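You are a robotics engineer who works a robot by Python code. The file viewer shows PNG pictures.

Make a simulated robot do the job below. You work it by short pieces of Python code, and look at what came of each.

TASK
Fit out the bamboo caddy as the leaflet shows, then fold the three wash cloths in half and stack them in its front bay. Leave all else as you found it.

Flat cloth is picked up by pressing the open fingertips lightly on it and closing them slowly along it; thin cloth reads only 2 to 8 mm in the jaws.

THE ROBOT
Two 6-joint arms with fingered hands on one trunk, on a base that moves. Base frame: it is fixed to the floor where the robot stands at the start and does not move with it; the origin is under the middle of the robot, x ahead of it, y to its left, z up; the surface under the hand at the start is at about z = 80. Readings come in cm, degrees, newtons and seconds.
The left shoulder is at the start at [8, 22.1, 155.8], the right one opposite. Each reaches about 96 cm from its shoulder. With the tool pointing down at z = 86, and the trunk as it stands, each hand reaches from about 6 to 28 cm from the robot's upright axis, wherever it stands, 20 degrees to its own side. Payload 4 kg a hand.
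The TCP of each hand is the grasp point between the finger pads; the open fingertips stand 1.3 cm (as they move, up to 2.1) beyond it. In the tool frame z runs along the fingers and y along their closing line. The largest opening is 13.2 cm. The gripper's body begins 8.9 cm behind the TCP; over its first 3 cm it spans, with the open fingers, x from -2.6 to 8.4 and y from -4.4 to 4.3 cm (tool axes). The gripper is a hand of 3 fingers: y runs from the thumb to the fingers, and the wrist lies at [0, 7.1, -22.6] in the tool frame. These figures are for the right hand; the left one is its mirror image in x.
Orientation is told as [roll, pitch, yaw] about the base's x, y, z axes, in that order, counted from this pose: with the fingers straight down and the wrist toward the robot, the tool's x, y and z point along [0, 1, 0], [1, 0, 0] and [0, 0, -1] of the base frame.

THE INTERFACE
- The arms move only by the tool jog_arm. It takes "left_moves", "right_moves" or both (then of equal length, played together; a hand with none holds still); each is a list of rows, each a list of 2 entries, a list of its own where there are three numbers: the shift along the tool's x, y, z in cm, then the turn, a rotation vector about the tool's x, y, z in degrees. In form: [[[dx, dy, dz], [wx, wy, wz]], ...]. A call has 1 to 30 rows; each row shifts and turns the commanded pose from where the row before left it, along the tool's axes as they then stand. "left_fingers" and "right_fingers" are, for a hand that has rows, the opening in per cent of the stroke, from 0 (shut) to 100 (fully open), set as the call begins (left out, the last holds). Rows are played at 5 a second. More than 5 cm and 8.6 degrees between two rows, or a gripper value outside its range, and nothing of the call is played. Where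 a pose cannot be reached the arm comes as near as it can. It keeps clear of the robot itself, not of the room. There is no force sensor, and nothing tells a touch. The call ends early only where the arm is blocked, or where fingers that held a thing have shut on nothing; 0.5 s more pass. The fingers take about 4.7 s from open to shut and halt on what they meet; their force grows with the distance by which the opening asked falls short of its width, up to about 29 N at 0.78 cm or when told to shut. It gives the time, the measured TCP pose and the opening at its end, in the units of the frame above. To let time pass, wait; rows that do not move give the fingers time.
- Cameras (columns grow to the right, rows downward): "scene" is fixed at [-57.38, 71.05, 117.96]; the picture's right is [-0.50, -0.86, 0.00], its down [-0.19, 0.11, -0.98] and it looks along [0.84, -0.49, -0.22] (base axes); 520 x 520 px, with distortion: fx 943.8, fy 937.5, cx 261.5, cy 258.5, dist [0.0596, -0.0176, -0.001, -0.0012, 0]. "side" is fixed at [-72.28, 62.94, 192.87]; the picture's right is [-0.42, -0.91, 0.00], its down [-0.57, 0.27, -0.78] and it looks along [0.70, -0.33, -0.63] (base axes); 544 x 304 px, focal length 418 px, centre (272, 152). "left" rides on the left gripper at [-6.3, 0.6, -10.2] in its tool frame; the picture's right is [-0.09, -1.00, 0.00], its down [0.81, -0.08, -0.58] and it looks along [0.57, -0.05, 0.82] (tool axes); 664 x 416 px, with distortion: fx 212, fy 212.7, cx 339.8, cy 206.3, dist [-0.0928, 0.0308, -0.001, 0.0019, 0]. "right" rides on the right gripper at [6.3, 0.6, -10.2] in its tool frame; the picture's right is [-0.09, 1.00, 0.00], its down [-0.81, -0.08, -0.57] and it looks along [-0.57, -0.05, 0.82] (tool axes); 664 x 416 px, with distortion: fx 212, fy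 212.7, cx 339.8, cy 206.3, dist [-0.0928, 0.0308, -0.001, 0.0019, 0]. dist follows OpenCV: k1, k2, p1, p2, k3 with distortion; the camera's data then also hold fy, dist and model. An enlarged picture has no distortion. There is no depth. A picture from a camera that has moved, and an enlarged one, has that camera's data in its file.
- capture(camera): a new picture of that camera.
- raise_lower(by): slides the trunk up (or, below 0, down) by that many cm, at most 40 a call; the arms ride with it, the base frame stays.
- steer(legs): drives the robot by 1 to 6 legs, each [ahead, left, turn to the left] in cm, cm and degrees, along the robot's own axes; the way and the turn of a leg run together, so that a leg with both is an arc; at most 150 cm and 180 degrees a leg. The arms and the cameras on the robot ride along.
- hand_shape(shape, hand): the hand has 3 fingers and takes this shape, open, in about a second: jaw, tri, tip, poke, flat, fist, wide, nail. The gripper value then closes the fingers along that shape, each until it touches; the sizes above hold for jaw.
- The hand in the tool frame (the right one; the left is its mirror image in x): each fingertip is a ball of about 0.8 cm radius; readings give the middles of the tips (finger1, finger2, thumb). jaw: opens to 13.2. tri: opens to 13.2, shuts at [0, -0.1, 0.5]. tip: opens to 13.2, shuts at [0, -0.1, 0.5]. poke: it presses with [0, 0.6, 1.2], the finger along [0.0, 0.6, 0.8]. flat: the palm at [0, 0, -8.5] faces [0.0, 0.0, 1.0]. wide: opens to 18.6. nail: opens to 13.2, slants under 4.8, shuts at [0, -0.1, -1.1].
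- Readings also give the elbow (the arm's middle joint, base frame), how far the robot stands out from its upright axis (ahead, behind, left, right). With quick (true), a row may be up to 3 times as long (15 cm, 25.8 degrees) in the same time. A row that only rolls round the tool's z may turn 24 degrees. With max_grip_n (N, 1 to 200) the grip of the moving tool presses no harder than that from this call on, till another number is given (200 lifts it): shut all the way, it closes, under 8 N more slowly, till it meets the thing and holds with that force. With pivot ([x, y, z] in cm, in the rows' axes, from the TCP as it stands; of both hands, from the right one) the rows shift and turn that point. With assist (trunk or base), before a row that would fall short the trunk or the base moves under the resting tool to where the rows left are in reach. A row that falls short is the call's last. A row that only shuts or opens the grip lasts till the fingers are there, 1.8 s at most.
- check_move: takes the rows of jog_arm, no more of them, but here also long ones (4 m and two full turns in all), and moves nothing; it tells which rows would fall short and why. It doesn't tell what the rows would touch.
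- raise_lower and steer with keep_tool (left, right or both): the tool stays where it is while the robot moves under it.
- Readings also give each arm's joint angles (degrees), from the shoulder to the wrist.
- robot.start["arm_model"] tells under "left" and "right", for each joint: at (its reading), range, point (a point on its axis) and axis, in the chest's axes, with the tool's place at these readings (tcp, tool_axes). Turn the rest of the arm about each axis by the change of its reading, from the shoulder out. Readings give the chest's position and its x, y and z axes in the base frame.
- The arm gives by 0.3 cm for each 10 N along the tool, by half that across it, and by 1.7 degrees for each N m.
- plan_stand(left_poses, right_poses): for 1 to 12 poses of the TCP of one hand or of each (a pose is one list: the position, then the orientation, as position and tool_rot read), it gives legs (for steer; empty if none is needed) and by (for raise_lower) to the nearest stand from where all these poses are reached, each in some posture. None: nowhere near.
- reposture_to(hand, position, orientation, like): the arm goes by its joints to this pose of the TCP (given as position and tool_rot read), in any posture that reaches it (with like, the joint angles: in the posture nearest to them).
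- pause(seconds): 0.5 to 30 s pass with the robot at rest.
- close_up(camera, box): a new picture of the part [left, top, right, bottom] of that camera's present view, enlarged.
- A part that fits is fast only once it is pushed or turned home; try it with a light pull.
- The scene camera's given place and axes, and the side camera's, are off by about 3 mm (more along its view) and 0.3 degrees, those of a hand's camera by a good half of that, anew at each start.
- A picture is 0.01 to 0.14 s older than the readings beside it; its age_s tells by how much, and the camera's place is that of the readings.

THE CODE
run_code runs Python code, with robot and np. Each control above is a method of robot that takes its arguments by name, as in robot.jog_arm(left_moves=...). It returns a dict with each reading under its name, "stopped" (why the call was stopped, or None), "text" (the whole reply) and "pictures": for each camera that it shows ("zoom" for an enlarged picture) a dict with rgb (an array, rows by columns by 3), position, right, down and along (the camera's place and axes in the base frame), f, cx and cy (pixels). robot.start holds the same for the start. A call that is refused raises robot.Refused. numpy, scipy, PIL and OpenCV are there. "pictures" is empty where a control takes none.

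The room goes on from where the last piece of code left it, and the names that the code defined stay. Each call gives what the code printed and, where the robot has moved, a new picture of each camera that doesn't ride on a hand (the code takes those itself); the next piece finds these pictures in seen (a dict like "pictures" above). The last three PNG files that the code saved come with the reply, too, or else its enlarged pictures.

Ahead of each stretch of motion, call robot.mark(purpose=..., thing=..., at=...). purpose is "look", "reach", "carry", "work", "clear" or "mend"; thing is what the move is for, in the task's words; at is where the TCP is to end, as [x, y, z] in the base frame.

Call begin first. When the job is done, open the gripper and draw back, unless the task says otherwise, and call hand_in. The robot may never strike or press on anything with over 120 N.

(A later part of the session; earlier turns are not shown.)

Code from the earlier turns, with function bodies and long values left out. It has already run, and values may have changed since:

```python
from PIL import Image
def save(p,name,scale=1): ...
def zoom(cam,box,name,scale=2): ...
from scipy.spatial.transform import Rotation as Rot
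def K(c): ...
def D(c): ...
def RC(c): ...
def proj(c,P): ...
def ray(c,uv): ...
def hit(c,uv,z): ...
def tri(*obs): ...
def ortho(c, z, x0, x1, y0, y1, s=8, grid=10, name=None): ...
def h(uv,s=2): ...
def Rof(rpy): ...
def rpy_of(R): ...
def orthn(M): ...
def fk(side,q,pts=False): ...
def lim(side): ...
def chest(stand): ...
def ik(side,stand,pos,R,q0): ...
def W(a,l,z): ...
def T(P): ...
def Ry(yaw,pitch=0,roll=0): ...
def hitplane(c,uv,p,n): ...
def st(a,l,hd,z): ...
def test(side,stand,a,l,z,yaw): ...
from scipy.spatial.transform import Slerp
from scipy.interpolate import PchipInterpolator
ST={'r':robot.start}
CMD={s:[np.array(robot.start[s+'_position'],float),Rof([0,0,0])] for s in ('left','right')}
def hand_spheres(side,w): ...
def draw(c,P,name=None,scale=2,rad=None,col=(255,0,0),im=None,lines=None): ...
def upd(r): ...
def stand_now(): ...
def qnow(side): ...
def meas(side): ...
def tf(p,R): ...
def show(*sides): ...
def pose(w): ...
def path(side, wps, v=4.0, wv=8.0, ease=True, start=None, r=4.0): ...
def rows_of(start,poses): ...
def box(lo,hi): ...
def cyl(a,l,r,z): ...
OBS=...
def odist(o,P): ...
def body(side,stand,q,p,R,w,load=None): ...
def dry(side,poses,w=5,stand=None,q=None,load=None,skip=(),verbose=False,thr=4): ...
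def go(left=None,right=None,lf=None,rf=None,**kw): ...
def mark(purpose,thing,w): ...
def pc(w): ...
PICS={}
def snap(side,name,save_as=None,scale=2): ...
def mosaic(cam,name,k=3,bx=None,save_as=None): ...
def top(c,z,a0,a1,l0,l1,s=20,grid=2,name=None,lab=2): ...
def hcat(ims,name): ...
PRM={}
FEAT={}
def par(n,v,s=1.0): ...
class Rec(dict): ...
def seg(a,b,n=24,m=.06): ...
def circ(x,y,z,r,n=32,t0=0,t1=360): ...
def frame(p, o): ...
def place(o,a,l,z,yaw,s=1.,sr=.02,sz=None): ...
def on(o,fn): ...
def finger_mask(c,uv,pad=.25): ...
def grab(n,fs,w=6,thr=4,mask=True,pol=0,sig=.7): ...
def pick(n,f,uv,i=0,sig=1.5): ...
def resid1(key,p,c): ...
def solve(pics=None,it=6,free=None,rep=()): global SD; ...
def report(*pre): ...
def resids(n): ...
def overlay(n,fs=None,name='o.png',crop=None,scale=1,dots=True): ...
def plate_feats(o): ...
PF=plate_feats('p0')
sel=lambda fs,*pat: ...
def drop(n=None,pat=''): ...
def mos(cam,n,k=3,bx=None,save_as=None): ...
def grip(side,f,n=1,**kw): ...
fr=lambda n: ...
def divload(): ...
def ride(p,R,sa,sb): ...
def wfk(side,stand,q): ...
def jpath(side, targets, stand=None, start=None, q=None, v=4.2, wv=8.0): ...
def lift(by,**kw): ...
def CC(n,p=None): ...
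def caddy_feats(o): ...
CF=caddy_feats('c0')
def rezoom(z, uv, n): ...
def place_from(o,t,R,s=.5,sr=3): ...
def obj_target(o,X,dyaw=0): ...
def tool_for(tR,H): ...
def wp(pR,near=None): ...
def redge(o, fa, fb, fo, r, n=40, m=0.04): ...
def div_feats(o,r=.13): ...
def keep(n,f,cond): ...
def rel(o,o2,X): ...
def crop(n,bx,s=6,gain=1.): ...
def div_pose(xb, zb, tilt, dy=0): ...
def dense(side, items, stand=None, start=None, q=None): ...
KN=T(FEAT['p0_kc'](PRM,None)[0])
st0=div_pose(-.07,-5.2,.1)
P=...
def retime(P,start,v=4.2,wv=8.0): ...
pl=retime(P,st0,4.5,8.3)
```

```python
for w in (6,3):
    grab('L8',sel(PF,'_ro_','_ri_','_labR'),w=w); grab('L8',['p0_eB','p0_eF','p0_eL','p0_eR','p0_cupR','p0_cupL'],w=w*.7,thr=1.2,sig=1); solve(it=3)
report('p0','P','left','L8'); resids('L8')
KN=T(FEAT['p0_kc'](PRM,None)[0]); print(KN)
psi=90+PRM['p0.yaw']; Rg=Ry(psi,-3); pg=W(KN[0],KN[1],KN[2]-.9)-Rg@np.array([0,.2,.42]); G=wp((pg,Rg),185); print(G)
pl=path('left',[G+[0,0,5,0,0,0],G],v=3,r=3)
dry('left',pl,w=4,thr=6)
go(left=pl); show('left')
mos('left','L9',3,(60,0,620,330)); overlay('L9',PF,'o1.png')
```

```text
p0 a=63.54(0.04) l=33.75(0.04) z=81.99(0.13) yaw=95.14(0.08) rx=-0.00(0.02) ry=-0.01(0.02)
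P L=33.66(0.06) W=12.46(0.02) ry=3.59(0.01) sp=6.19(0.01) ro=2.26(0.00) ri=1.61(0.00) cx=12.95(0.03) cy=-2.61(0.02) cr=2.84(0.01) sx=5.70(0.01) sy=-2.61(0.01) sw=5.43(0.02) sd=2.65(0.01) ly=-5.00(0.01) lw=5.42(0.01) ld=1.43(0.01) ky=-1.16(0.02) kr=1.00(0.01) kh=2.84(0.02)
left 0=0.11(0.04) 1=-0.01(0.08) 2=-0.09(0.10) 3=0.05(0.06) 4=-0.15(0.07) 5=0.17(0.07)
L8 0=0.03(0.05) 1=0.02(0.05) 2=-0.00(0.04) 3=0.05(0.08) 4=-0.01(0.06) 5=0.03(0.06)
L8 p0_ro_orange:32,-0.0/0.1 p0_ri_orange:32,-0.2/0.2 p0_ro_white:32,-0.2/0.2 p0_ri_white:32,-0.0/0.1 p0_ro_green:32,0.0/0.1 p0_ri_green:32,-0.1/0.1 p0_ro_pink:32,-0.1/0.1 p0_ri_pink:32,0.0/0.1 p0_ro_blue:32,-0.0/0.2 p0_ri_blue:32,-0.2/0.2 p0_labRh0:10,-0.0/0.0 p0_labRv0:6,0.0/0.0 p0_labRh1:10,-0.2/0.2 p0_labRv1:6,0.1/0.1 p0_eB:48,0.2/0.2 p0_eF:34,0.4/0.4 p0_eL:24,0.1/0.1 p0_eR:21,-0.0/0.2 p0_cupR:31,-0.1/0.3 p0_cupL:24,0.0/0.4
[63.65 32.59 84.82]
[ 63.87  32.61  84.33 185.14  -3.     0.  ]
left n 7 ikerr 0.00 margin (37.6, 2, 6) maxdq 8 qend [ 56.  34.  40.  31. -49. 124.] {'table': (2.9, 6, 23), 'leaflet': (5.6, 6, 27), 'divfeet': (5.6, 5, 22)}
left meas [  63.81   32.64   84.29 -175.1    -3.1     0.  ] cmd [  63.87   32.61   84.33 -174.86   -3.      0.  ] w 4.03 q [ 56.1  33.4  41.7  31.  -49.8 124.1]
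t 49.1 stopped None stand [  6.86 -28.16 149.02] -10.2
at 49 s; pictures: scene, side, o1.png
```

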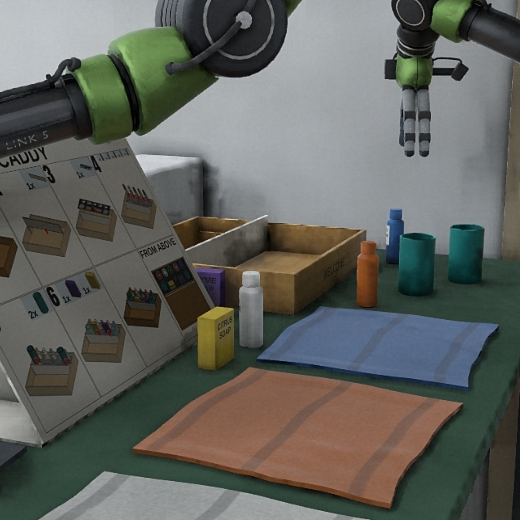

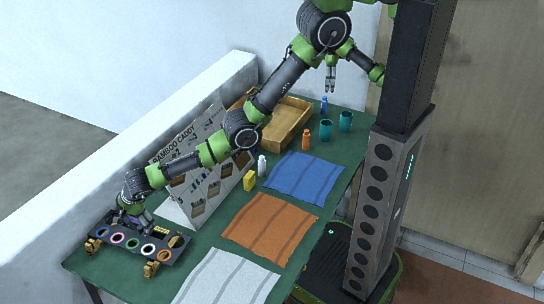

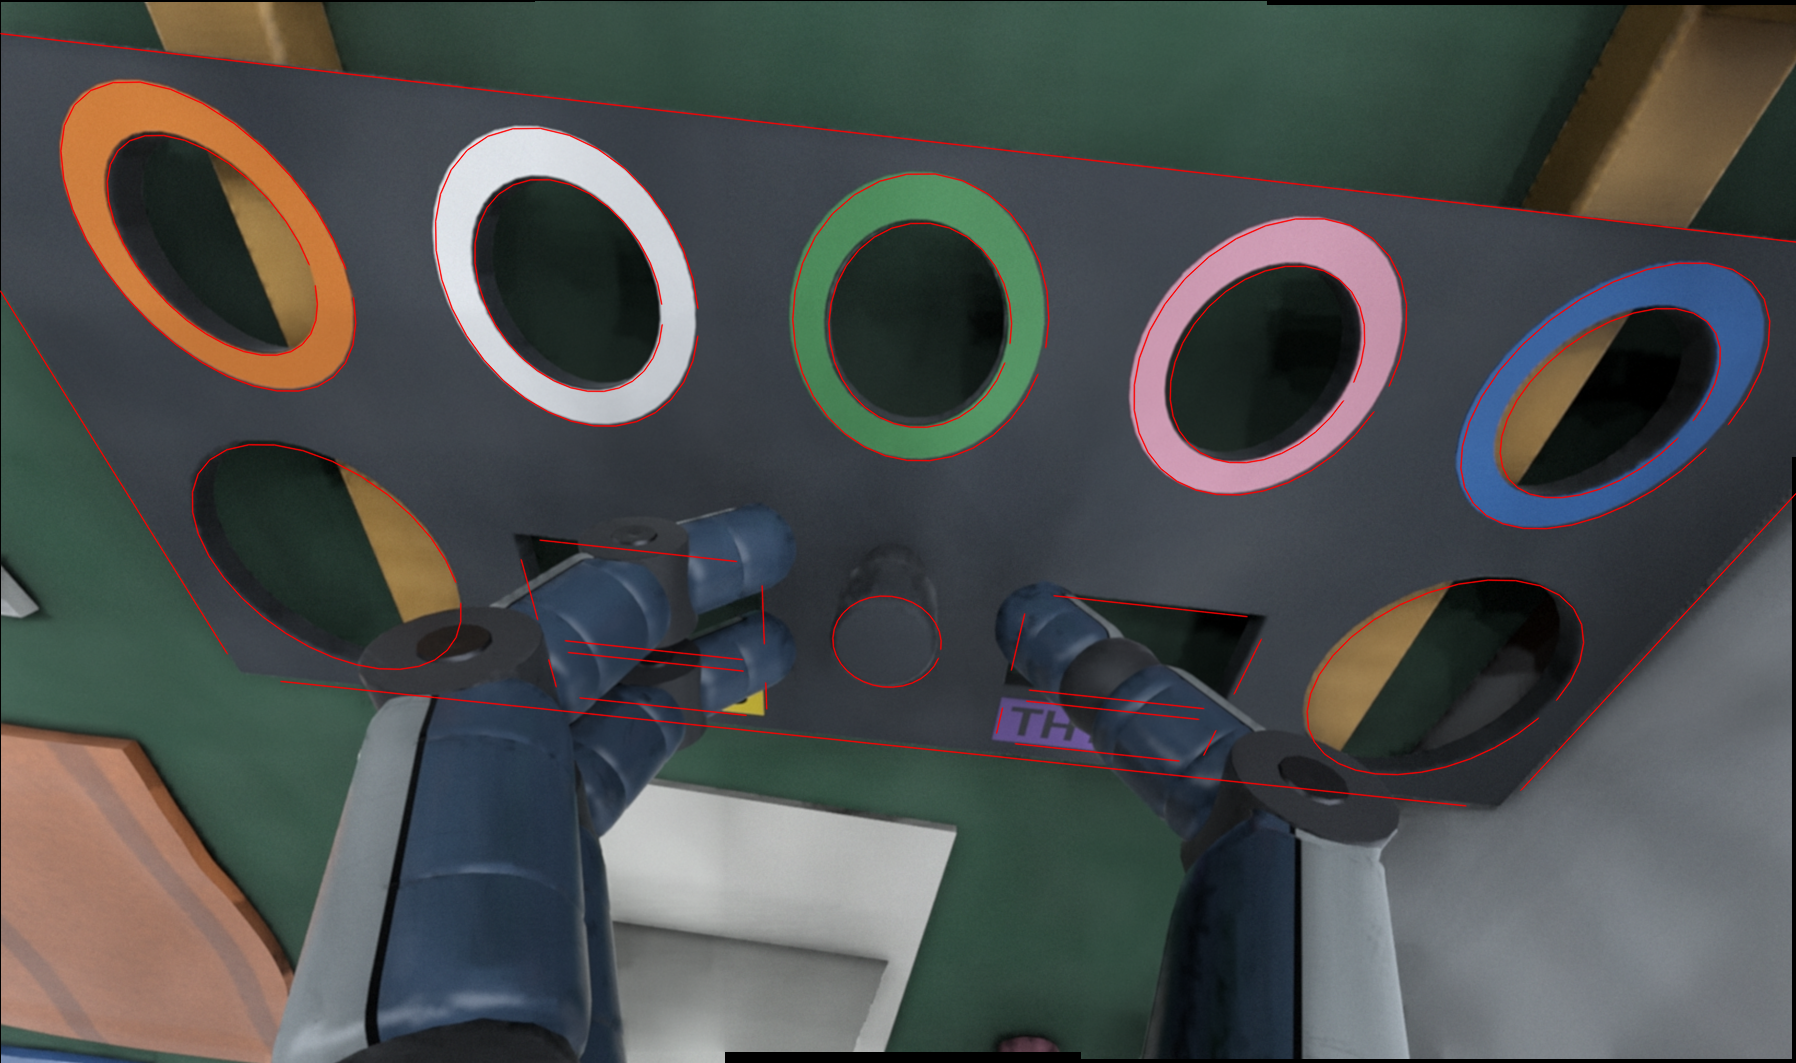

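```python
grab('L9',sel(PF,'_ro_','_ri_'),w=5); grab('L9',['p0_eB','p0_eF','p0_eL','p0_eR','p0_knob'],w=4,thr=1.2,sig=1.2); solve(it=3)
grip('left',0,max_grip_n=22); show('left'); print(ST['r']['left_fingertips'])
mos('left','L10',3,(60,0,620,330)); 
def inhand(o,src,n,fs,side='left',ws=(12,5,3),s=.6,sr=4,**kw):
    # fit a new pose o of a model, seeded with pose src=(t,R), in picture n; return it in the tool frame
    place_from(o,*src,s=s,sr=sr); F=fs(o)
    for w in ws:
        grab(n,sel(F,*kw.get('pat',('_ro_',) if w>8 else ('_ro_','_ri_'))),w=w); solve([n],free=lambda x:x.startswith(o+'.'),it=4)
    report(o); t,Rd=frame(PRM,o); p,R=PICS[n]['tool']; drop(n,o+'_'); return (R.T@(t-p),R.T@Rd),F
H1,F1=inhand('p1',frame(PRM,'p0'),'L10',plate_feats); print(H1)
overlay('L10',F1,'o1.png')
```

```text
left meas [  63.84   32.63   84.32 -175.     -3.1     0.  ] cmd [  63.87   32.61   84.33 -174.86   -3.      0.  ] w 1.38 q [ 56.   33.3  42.   30.9 -49.9 124.3]
t 51.5 stopped None stand [  6.89 -28.12 149.02] -10.2
[[-1.2, 1.06, 0.58], [1.15, 1.2, 0.37], [-0.08, -1.37, 0.31]]
p1 a=63.55(0.00) l=33.70(0.00) z=82.07(0.01) yaw=94.57(0.02) rx=-0.66(0.20) ry=-0.02(0.03)
(array([-1.09,  0.08,  2.26]), array([[ 0.01, -1.  , -0.01],
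       [-1.  , -0.01,  0.05],
       [-0.05,  0.01, -1.  ]]))
at 51 s; pictures: scene, side, o1.png
```

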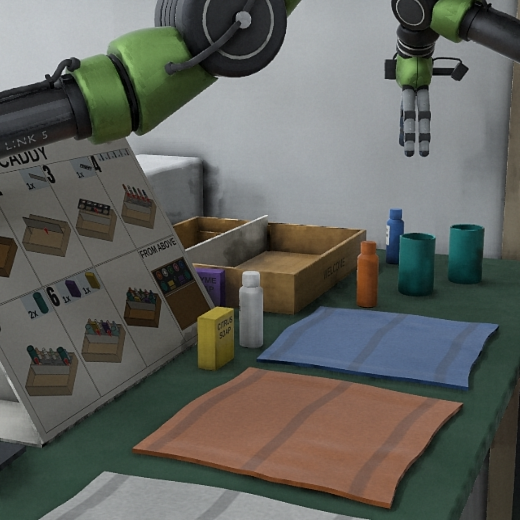

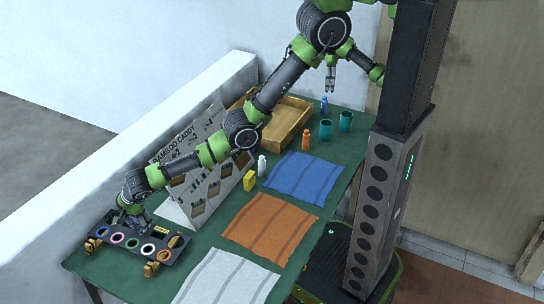

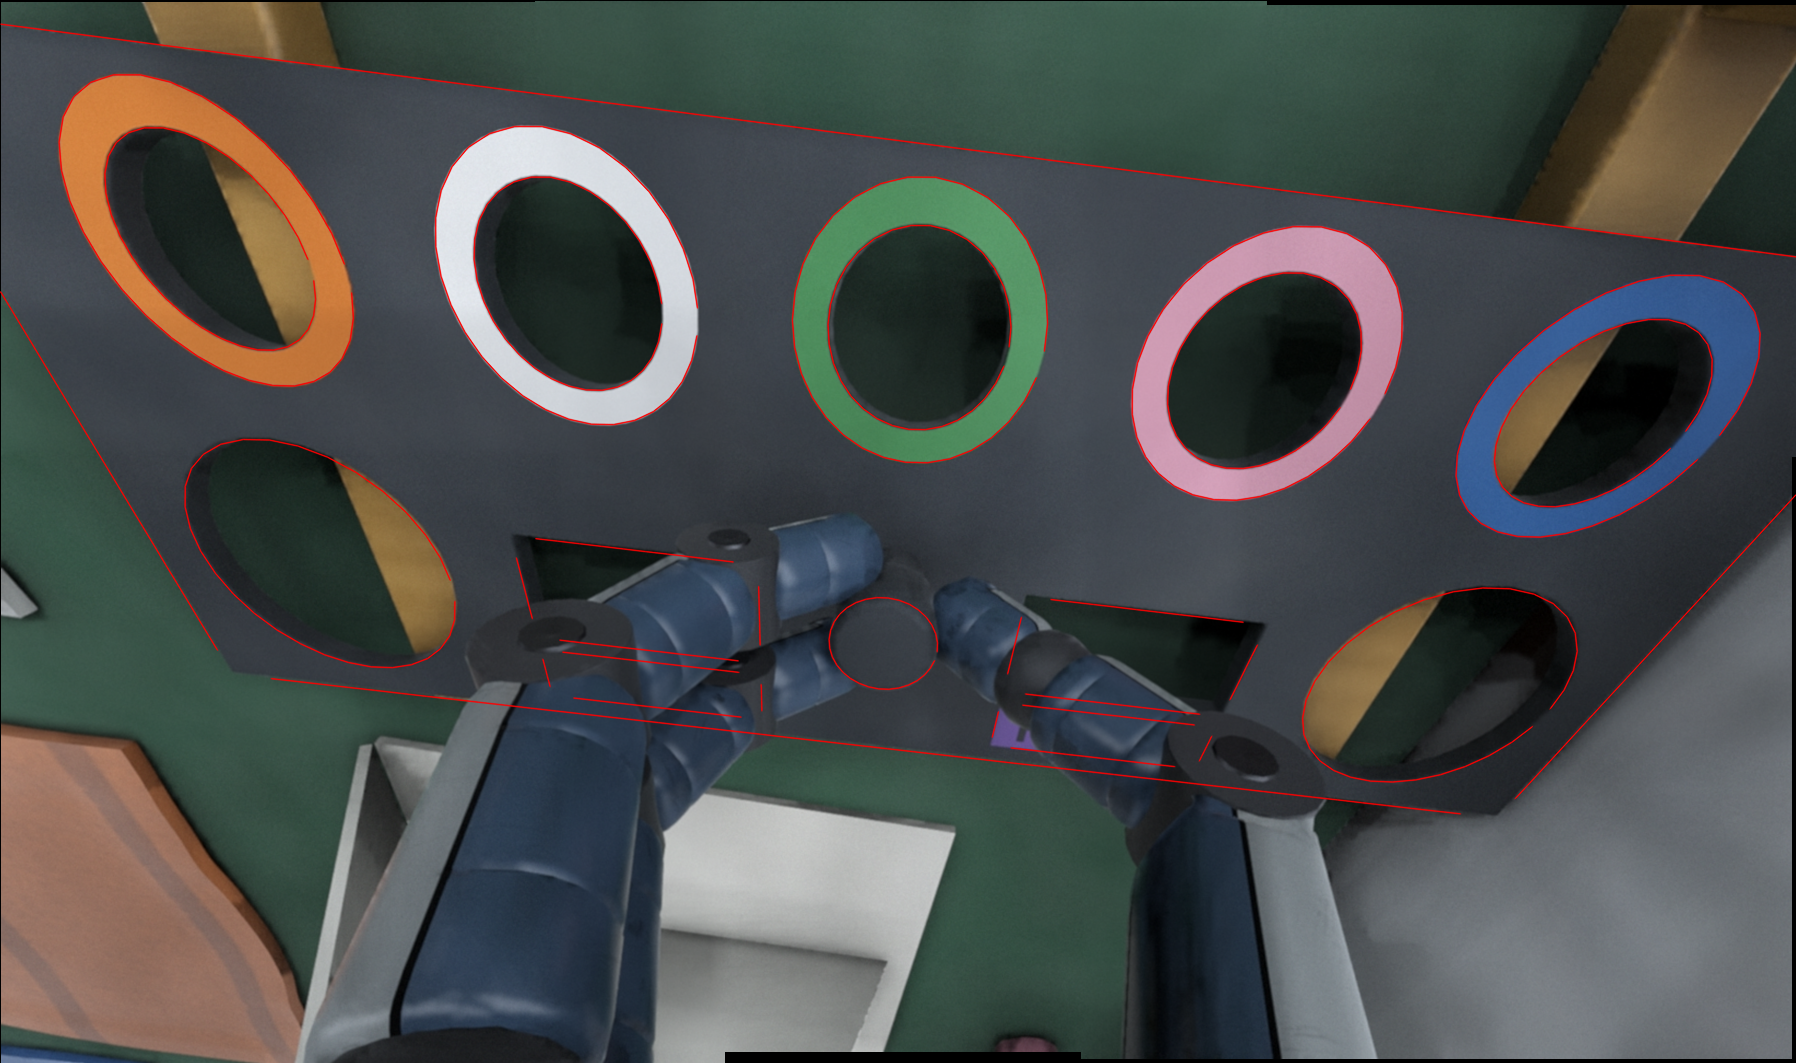

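```python
def plateload(H):
    X=np.array([(x,y,-.25) for x in np.linspace(-16.6,16.6,17) for y in (-6,-2,2,6)]); return np.c_[X@H[1].T+H[0],np.full(len(X),.3)]
mark('carry','insert plate',(66.25,-46.35,86.5))
pl=path('left',[G+[0,0,2.5,0,0,0],G+[-1.5,.8,10,0,0,0]],v=1.8,r=2)
dry('left',pl,w=1.4,load=plateload(H1),thr=6)
go(left=pl); show('left'); print(ST['r']['left_fingertips'])
mos('left','L11',3,(60,0,620,330)); p,R=meas('left')
H2,F1=inhand('p1',(p+R@H1[0],R@H1[1]),'L11',plate_feats,ws=(25,12,5,3)); print(H2)
overlay('L11',F1,'o1.png')
```

```text
left n 8 ikerr 0.00 margin (38.0, 5, 7) maxdq 5 qend [ 57.  28.  67.  26. -68. 134.] {'parapet': (0.6, 0, 94), 'table': (2.0, 0, 33), 'leaflet': (4.1, 0, 34), 'divfeet': (-0.3, 0, 73)}
left meas [  62.36   33.48   94.39 -175.     -3.      0.  ] cmd [  62.37   33.41   94.33 -174.86   -3.      0.  ] w 1.34 q [ 57.8  28.1  67.7  25.9 -68.9 133.8]
t 53.6 stopped None stand [  6.89 -28.12 149.02] -10.2
[[-1.2, 1.06, 0.58], [1.23, 1.35, 0.54], [-0.04, -1.43, 0.23]]
p1 a=62.10(0.00) l=34.53(0.00) z=92.14(0.02) yaw=94.04(0.01) rx=-1.21(0.25) ry=-2.37(0.04)
(array([-1.07,  0.05,  2.25]), array([[ 0.02, -1.  , -0.02],
       [-1.  , -0.02,  0.09],
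       [-0.09,  0.02, -1.  ]]))
at 54 s; pictures: scene, side, o1.png
```

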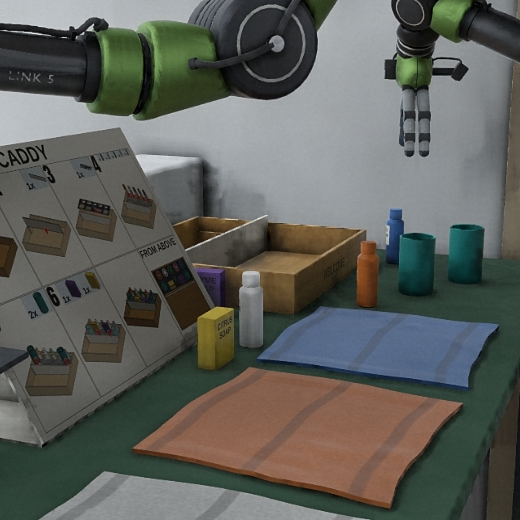

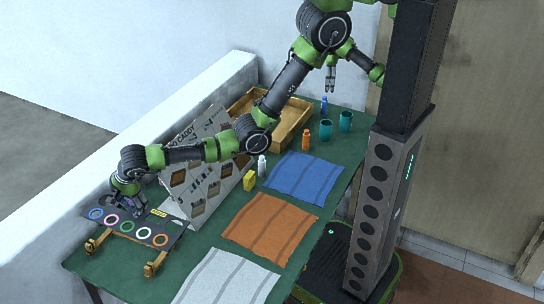

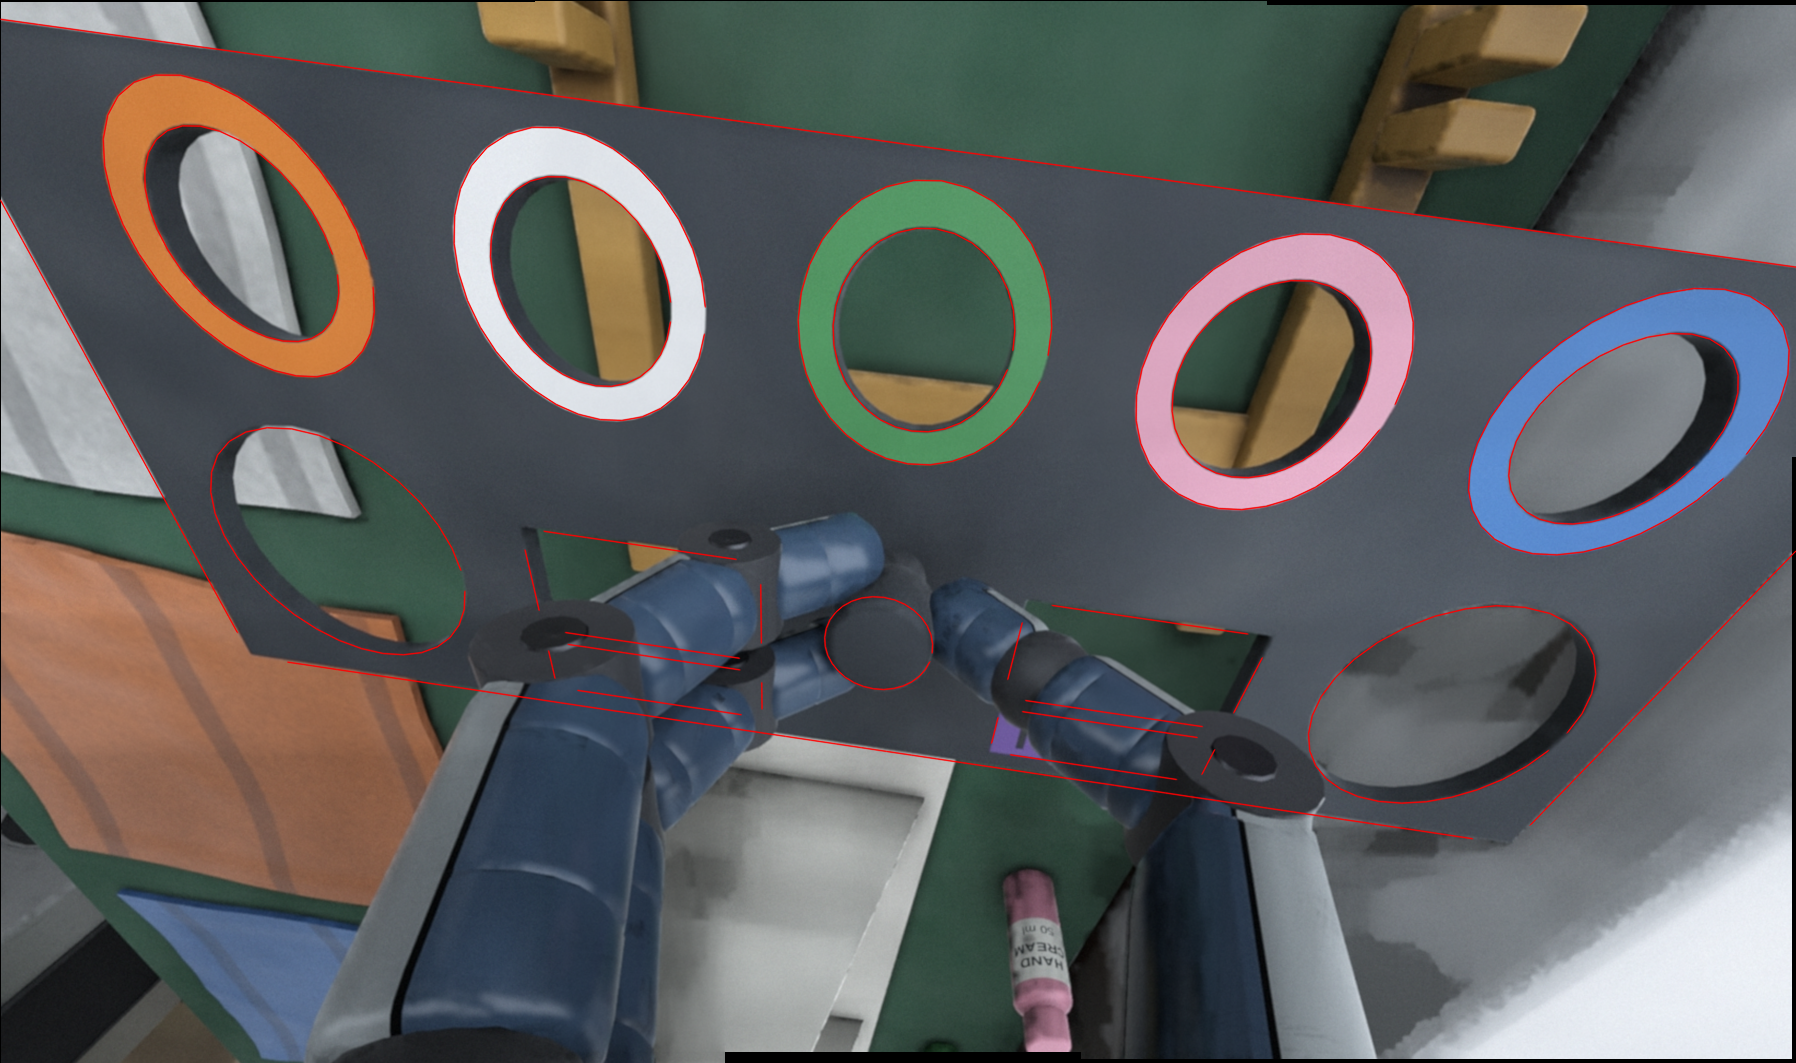

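```python
YB=(PRM['C.sy']+.88+PRM['C.D']/2-.78)/2; print('bay centre',YB,'depth',PRM['C.D']/2-.78-PRM['C.sy']-.88)
hv=wp(tool_for(obj_target('c0',(0,YB,5.0)),H2),90); print(hv)
pl=path('left',[(55,34,114,178,-5),(54,4,115,146,-5),(62,-34,113.5,104,-5),hv+[0,0,4,0,0,0],hv],r=[8,10,10,3],v=3.8,wv=5.5)
dry('left',pl,w=1.4,load=plateload(H2),thr=6)
print(len(pl),robot.check_move(left_moves=rows_of(CMD['left'],pl[1::2]+[pl[-1]]))['text'])
```

```text
bay centre 9.210007898918281 depth 12.70329184479781
[ 66.35 -46.64  93.3   90.93  -5.35  -1.26]
left n 32 ikerr 1.04 margin (0.0, 4, 10) maxdq 9 qend [-26.  33.  57.  28. -70. 121.] {'parapet': (2.6, 0, 94), 'leaflet': (0.2, 25, 32), 'cadB': (4.4, 31, 33), 'cadL': (4.4, 31, 30), 'cadR': (4.4, 31, 97), 'divider': (3.3, 31, 94)}
32 left hand would fall short: row 6, 7, 8, 9 (row 6: joint 5 at its end (1 is at the shoulder); short by 5.8 cm and 6.0 degrees; another posture of the arm reaches the last pose; with assist the robot looks for a place from which the rows are in reach)
left fingertips at the last pose, as now bent (base frame): [[81.3, 5.0, 92.8], [79.2, 3.7, 92.8], [81.9, 2.3, 92.9]]
at 54 s; pictures: scene, side
```

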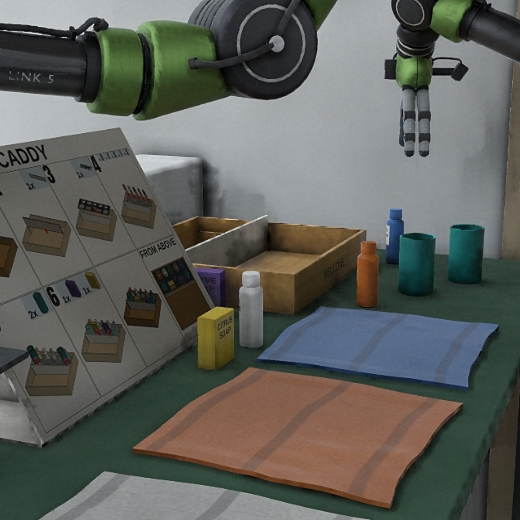

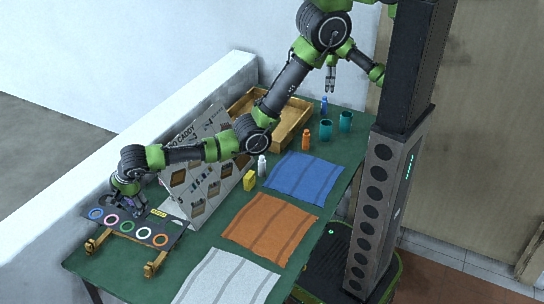

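```python
pl=path('left',[(58,34,114,184,-5),(62,4,114.5,160,-5),(65,-46,114,104,-5),hv+[0,0,4,0,0,0],hv],r=[6,10,7,3],v=4,wv=6)
dry('left',pl,w=1.4,load=plateload(H2),thr=6)
ck=robot.check_move(left_moves=rows_of(CMD['left'],pl[1::2]+[pl[-1]]))['text']; print(len(pl),ck)
```

```text
left n 32 ikerr 0.00 margin (6.3, 4, 14) maxdq 7 qend [-26.  33.  57.  28. -70. 121.] {'parapet': (2.4, 0, 94), 'leaflet': (4.1, 22, 37), 'cadB': (4.4, 31, 33), 'cadL': (4.4, 31, 30), 'cadR': (4.4, 31, 97), 'divider': (3.3, 31, 94)}
32 every row is in reach
left fingertips at the last pose, as now bent (base frame): [[81.3, 5.0, 92.8], [79.3, 3.7, 92.8], [81.9, 2.3, 92.9]]
at 54 s; pictures: scene, side
```

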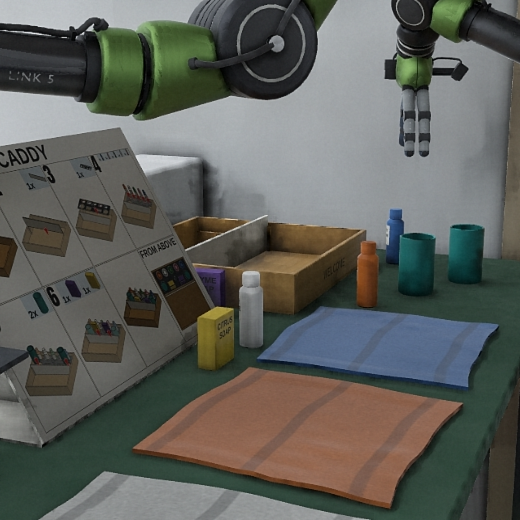

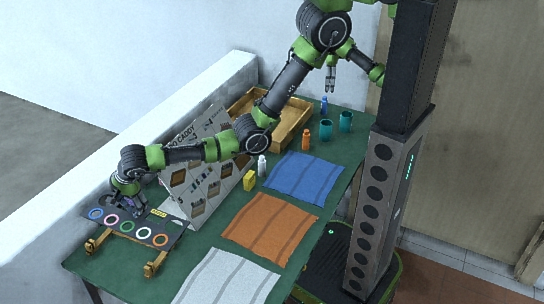

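```python
pl=path('left',[(58,34,114,184,-5),(62,4,114.5,160,-5),(65,-46,114,104,-5),hv+[0,0,4,0,0,0],hv],r=[6,10,7,3],v=4.4,wv=6.5); print(len(pl))
go(left=pl); show('left'); print(ST['r']['left_fingertips'])
mos('left','L12',3,(0,0,664,330)); p,R=meas('left')
H3,F1=inhand('p1',(p+R@H2[0],R@H2[1]),'L12',plate_feats,ws=(25,12,5,3)); print(H3)
im=overlay('L12',F1+CF,None,dots=False); Image.fromarray(im).resize((1700,int(1700*im.shape[0]/im.shape[1])),Image.LANCZOS).save('o1.png')
```

```text
29
left meas [ 66.36 -46.74  93.24  91.    -5.5   -1.2 ] cmd [ 66.35 -46.64  93.3   90.93  -5.35  -1.26] w 1.31 q [-25.6  32.3  59.2  28.  -70.6 121.8]
t 60.5 stopped None stand [  6.92 -28.46 149.02] -10.2
[[-1.2, 1.06, 0.58], [1.18, 1.18, 0.53], [-0.01, -1.37, 0.38]]
p1 a=67.39(0.00) l=-46.48(0.00) z=91.02(0.01) yaw=-0.17(0.02) rx=0.00(0.20) ry=0.52(0.03)
(array([-0.98,  0.02,  2.26]), array([[ 0.02, -1.  , -0.02],
       [-1.  , -0.02,  0.09],
       [-0.09,  0.02, -1.  ]]))
at 61 s; pictures: scene, side, o1.png
```

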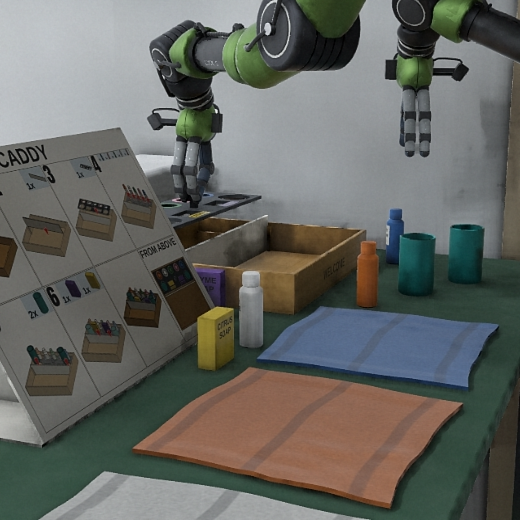

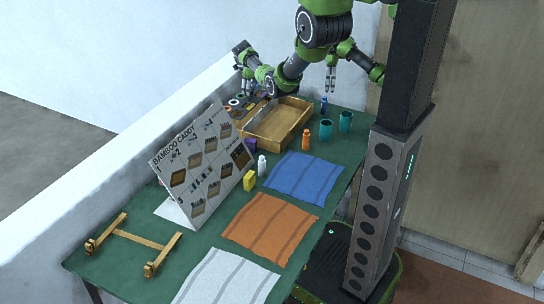

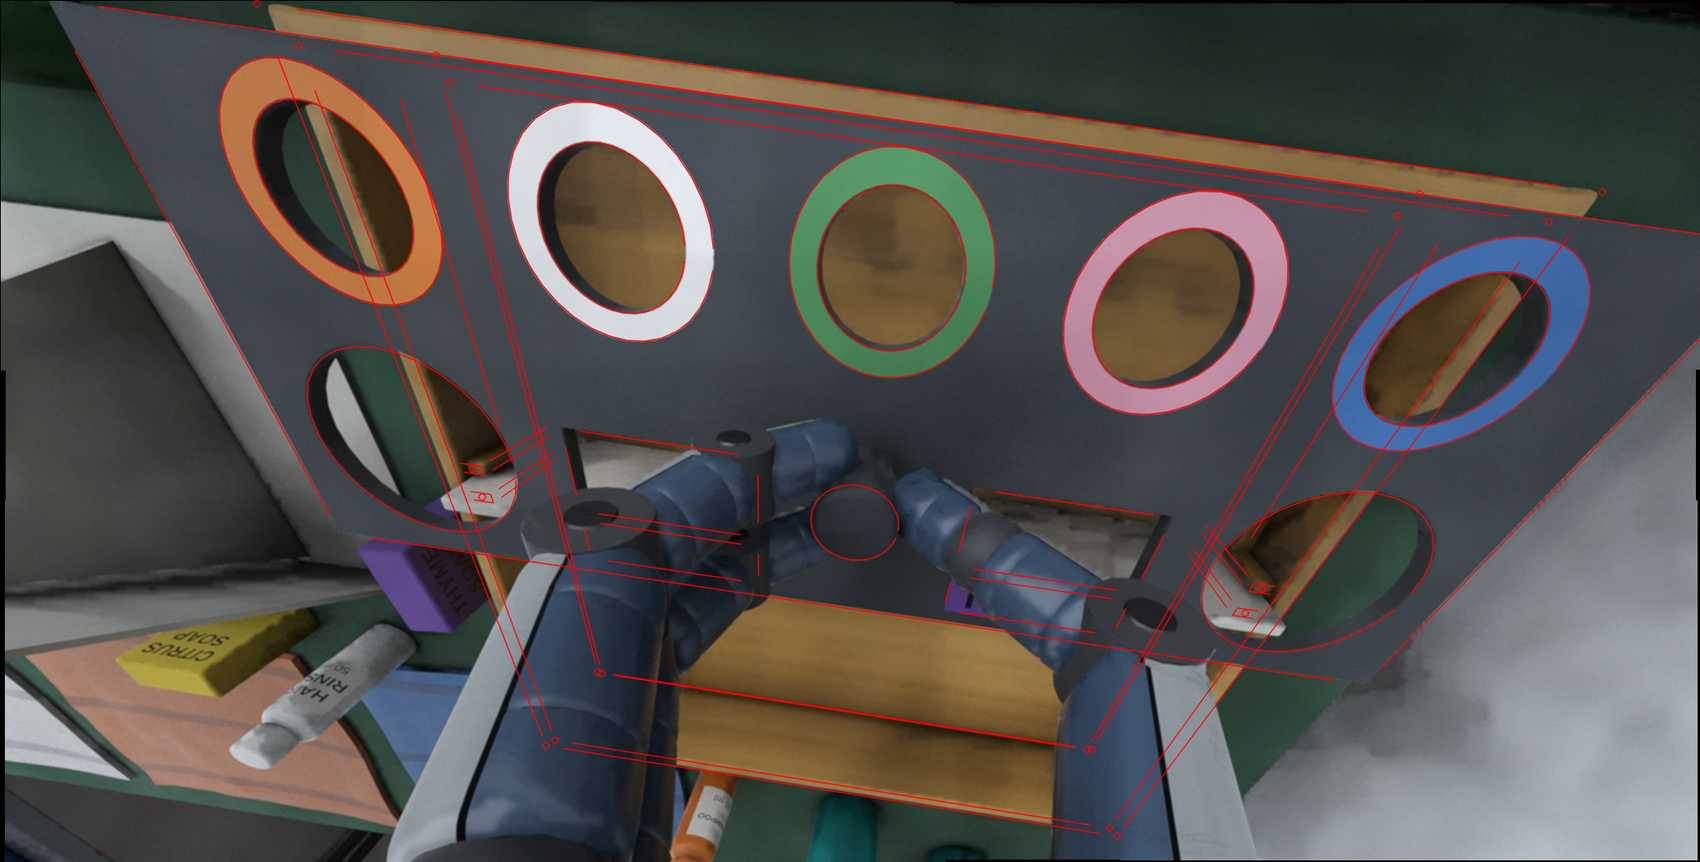

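```python
def bias(side):
    # commanded minus measured, as a pose correction
    pm,Rm=meas(side); pcmd,Rcm=CMD[side]; return pcmd-pm,Rcm@Rm.T
def biased(pR,b): return pR[0]+b[0],b[1]@pR[1]
b=bias('left')
tg=biased(tool_for(obj_target('c0',(0,YB,1.1)),H3),b)
go(left=path('left',[wp(tg,90)],v=1.3)); show('left')
mos('left','L13',3,(0,0,664,330)); mos('right','R8',6,(240,225,480,335),'m1.png'); mos('scene','C7',6,(150,160,380,320),'m2.png'); p,R=meas('left')
H4,F1=inhand('p1',(p+R@H3[0],R@H3[1]),'L13',plate_feats,ws=(8,5,3)); print(H4)
im=overlay('L13',F1+sel(CF,'_o','_i','rib'),None,dots=False); Image.fromarray(im).resize((1800,int(1800*im.shape[0]/im.shape[1])),Image.LANCZOS).save('o1.png')
```

```text
left meas [ 66.46 -46.53  89.37  91.1   -5.1   -1.2 ] cmd [ 66.44 -46.5   89.48  90.95  -4.84  -1.25] w 1.31 q [-25.3  33.3  51.   29.9 -64.2 117.7]
t 61.9 stopped None stand [  6.93 -28.47 149.02] -10.2
p1 a=67.48(0.00) l=-46.29(0.00) z=87.15(0.01) yaw=-0.11(0.02) rx=-0.02(0.20) ry=0.17(0.03)
(array([-0.98,  0.03,  2.25]), array([[ 0.02, -1.  , -0.02],
       [-1.  , -0.02,  0.09],
       [-0.09,  0.02, -1.  ]]))
at 62 s; pictures: scene, side, m1.png, m2.png, o1.png
```

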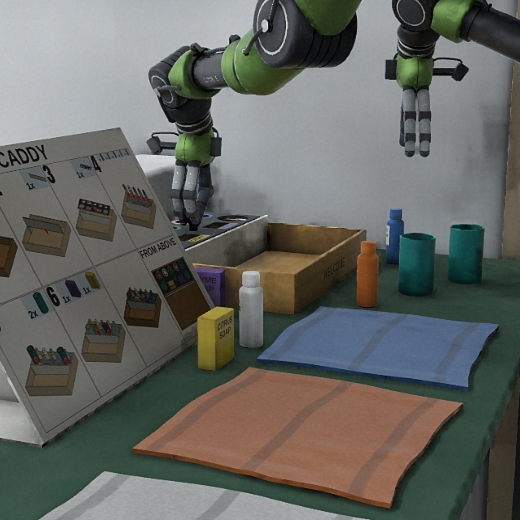

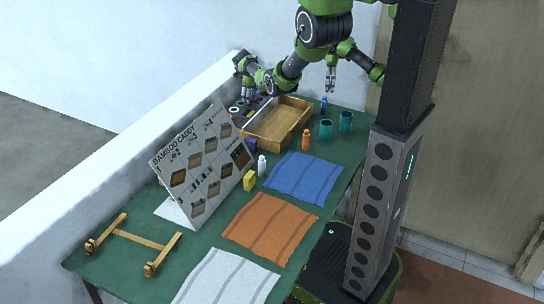

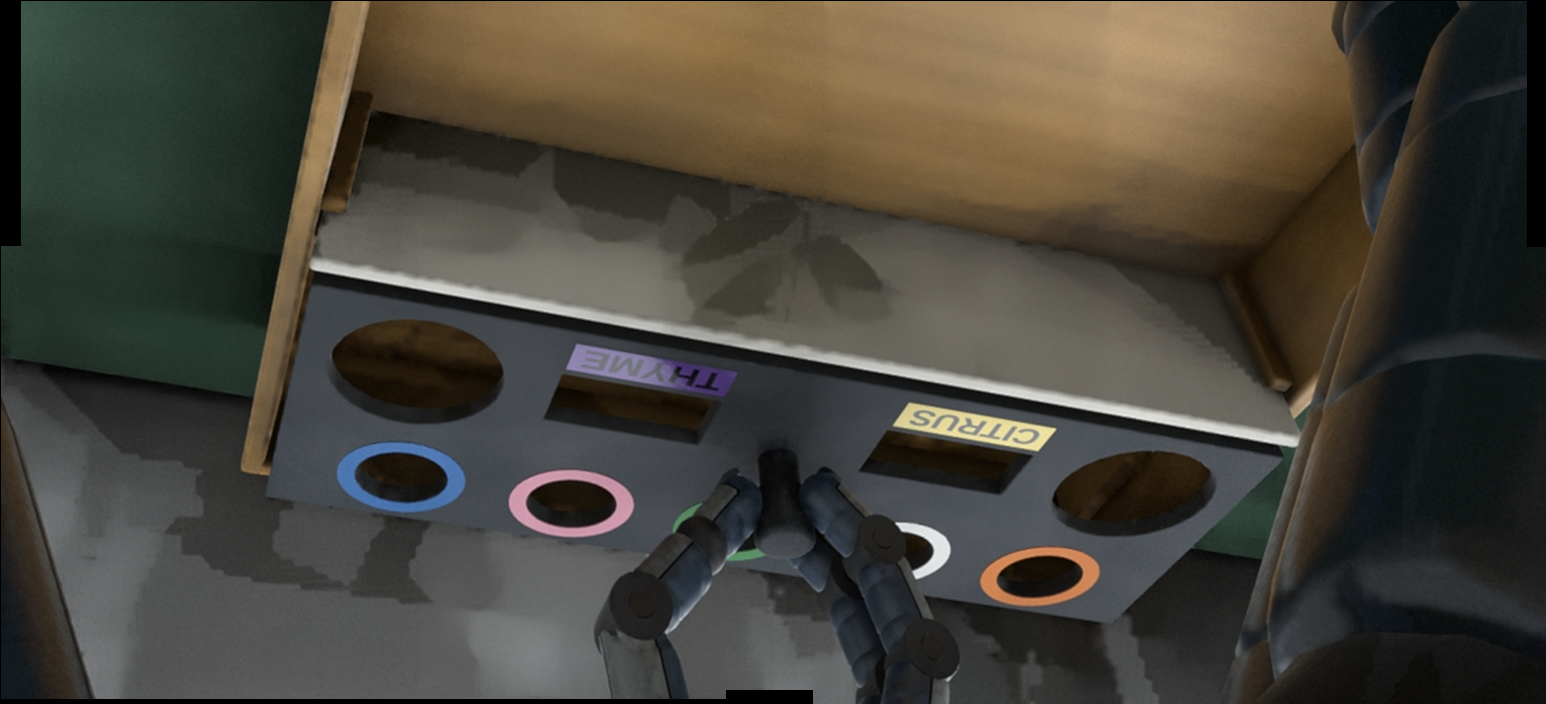

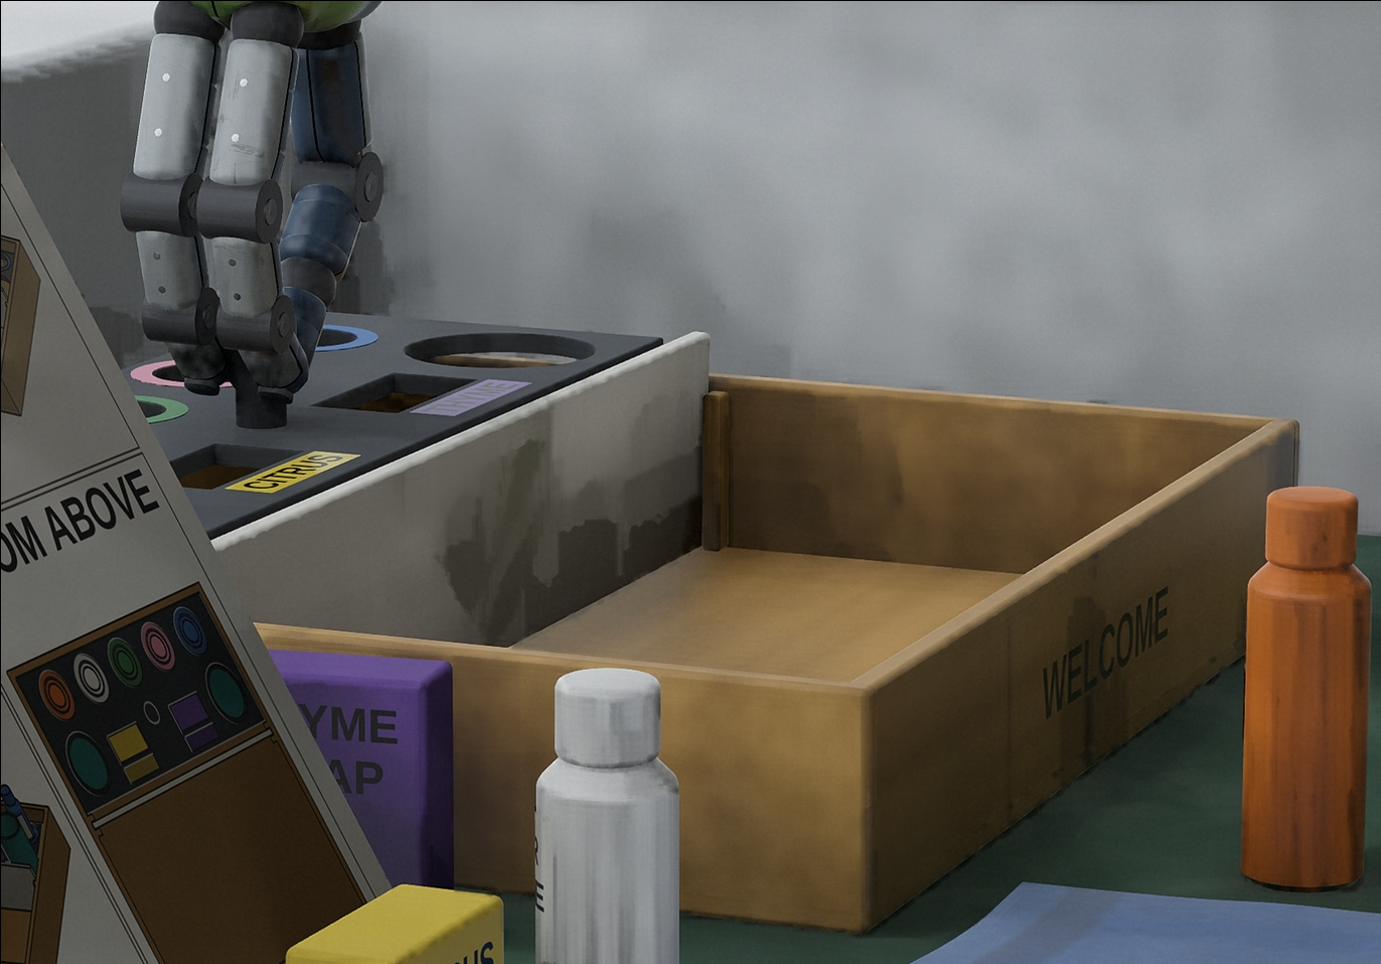

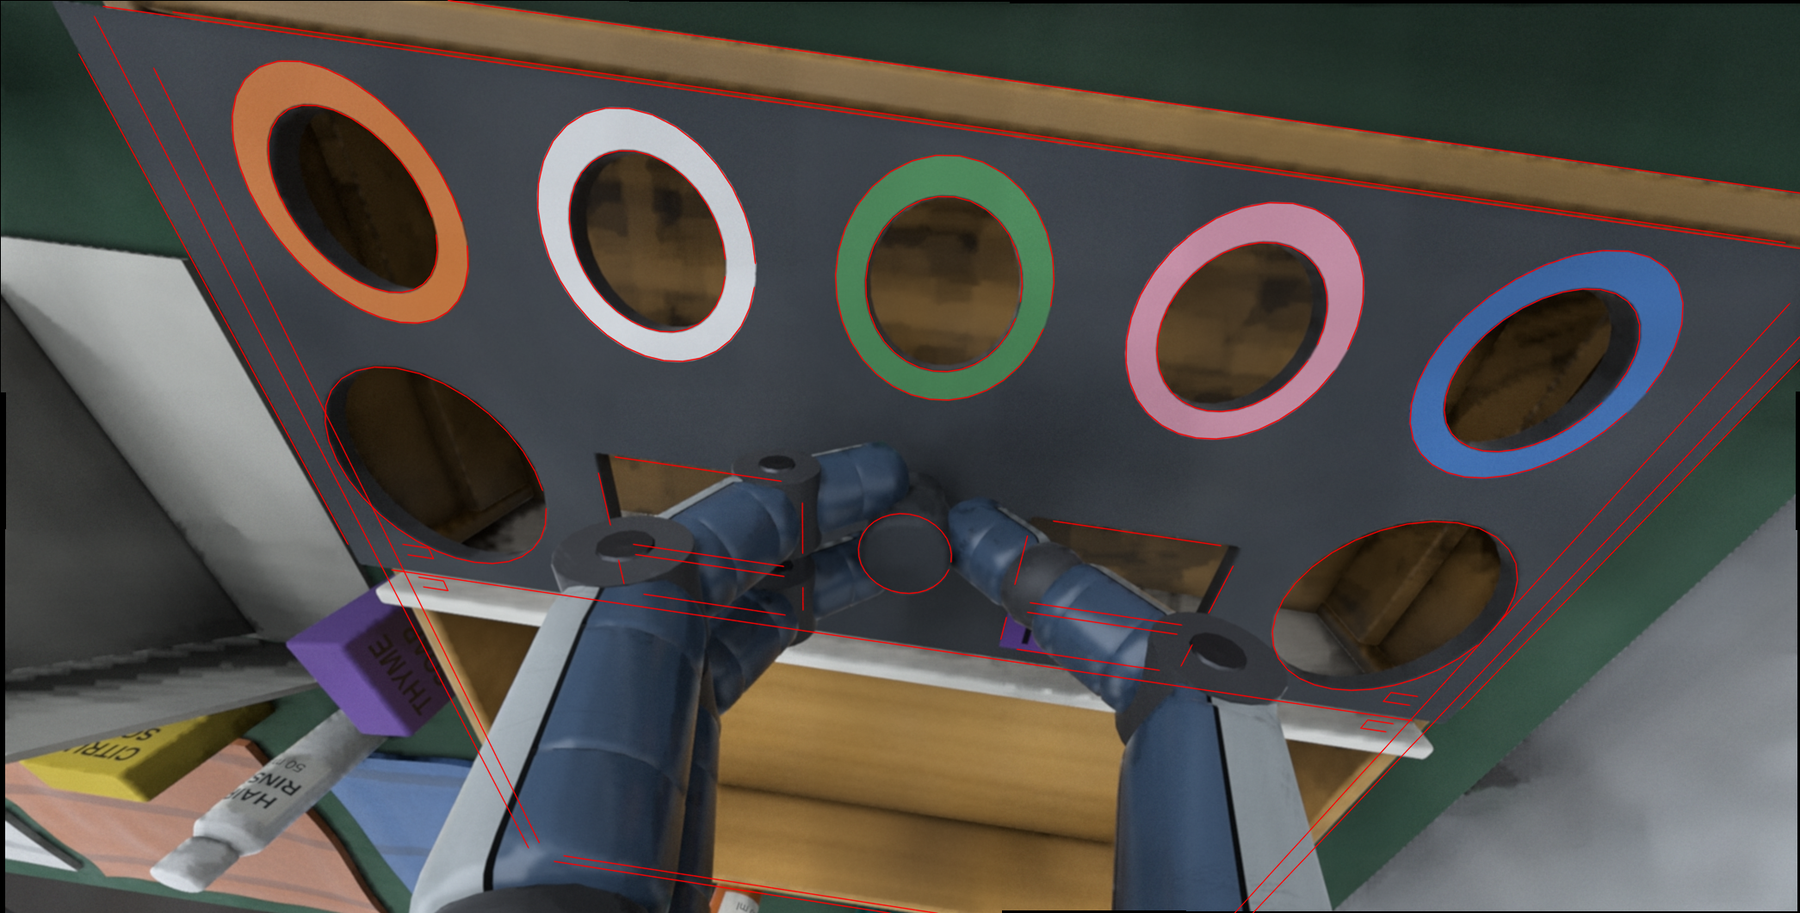

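```python
p,R=meas('left'); place_from('p2',p+R@H4[0],R@H4[1]); F2=plate_feats('p2')
pick('R8','c0_crRF',(334,205),sig=2); pick('R8','c0_crLF',(1281,385),sig=2.5)
for w in (7,4):
    grab('L13',sel(F2,'_ro_','_ri_'),w=4); grab('L13',['c0_oB'],w=w,thr=2,sig=1.5,mask=False)
    grab('R8',sel(F2,'_ro_orange','_ro_pink','_ro_blue','_ri_orange','_ri_pink','_ri_blue','_lab'),w=w,mask=False,sig=1); grab('R8',['c0_oR'],w=w,thr=1.5,sig=1.5,mask=False)
    grab('C7',sel(F2,'_labLh','_labRh'),w=w*.6,sig=1); grab('C7',['c0_oF','c0_bF'],w=w,thr=1.5,sig=2)
    solve(it=4)
report('p2','c0','C','P')
L_,W_=PRM['P.L']/2,PRM['P.W']/2
print(rel('p2','c0',[(-L_,-W_,0),(L_,-W_,0),(-L_,W_,0),(L_,W_,0)]),'inner',PRM['C.W']/2-.77,PRM['C.sy']+.88,PRM['C.D']/2-.77)
resids('R8');resids('C7');resids('L13')
mos('left','L13z',6,(285,0,395,69)); PICS['L13z']['grp']='L13'
hcat([crop('R8',(230,180,400,510),3,1.5),overlay('R8',F2+['c0_iR','c0_oR','c0_ribRF'],None,(230,180,400,510),3,dots=False)],'o1.png')
hcat([PICS['L13z']['rgb'],overlay('L13z',['p2_eB','c0_iB','c0_oB'],None,dots=False)],'o2.png')
```

```text
p2 a=67.42(0.05) l=-46.22(0.05) z=87.16(0.11) yaw=-0.05(0.09) rx=-0.54(0.12) ry=0.37(0.07)
c0 a=58.25(0.04) l=-46.33(0.05) z=86.17(0.11) yaw=-0.13(0.07) rx=0.00(0.02) ry=-0.00(0.02)
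C W=35.21(0.06) D=32.59(0.05) t=0.74(0.01) h=5.94(0.03) fl=0.64(0.03) sy=1.97(0.04) gap=0.92(0.35) rt=0.42(0.35) rp=0.91(0.06) rz=0.36(0.03) lz=2.50(0.11) lp=0.35(0.49)
P L=33.73(0.05) W=12.48(0.02) ry=3.59(0.01) sp=6.20(0.01) ro=2.26(0.00) ri=1.63(0.00) cx=12.97(0.02) cy=-2.62(0.02) cr=2.84(0.01) sx=5.71(0.01) sy=-2.62(0.01) sw=5.44(0.02) sd=2.65(0.01) ly=-5.01(0.01) lw=5.43(0.01) ld=1.44(0.01) ky=-1.18(0.02) kr=1.00(0.01) kh=2.85(0.02)
[[-16.99   2.91   1.16]
 [ 16.74   2.96   0.95]
 [-17.01  15.39   1.04]
 [ 16.72  15.44   0.83]] inner 16.833155483303347 2.84897958819215 15.526347492104428
R8 c0_crRF:2,0.5/1.4 c0_crLF:2,4.4/4.4 p2_ro_orange:32,0.4/0.6 p2_ri_orange:32,0.6/0.7 p2_ro_pink:13,1.7/2.1 p2_ri_pink:15,-1.8/2.1 p2_ro_blue:12,-0.0/0.8 p2_ri_blue:15,0.3/1.0 p2_labLh0:7,1.1/1.1 p2_labLh1:10,1.2/1.2 p2_labRh0:7,-5.7/5.7 c0_oR:34,-0.2/0.5 p2_labLv0:6,0.1/0.1 p2_labRh1:8,0.3/1.2
C7 p2_labLh0:10,-1.4/1.4 p2_labLh1:10,1.4/1.4 p2_labRh0:10,0.2/0.2 p2_labRh1:6,0.2/0.6 c0_oF:47,0.6/0.9 c0_bF:43,-0.5/0.5
L13 p2_ro_orange:32,0.3/0.3 p2_ri_orange:32,-0.2/0.4 p2_ro_white:32,0.0/0.1 p2_ri_white:32,-0.2/0.3 p2_ro_green:32,0.2/0.2 p2_ri_green:32,-0.5/0.5 p2_ro_pink:32,0.0/0.1 p2_ri_pink:32,-0.3/0.4 p2_ro_blue:32,0.1/0.3 p2_ri_blue:32,-0.3/0.4 c0_oB:32,-0.0/0.4
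at 62 s; pictures: o1.png, o2.png
```

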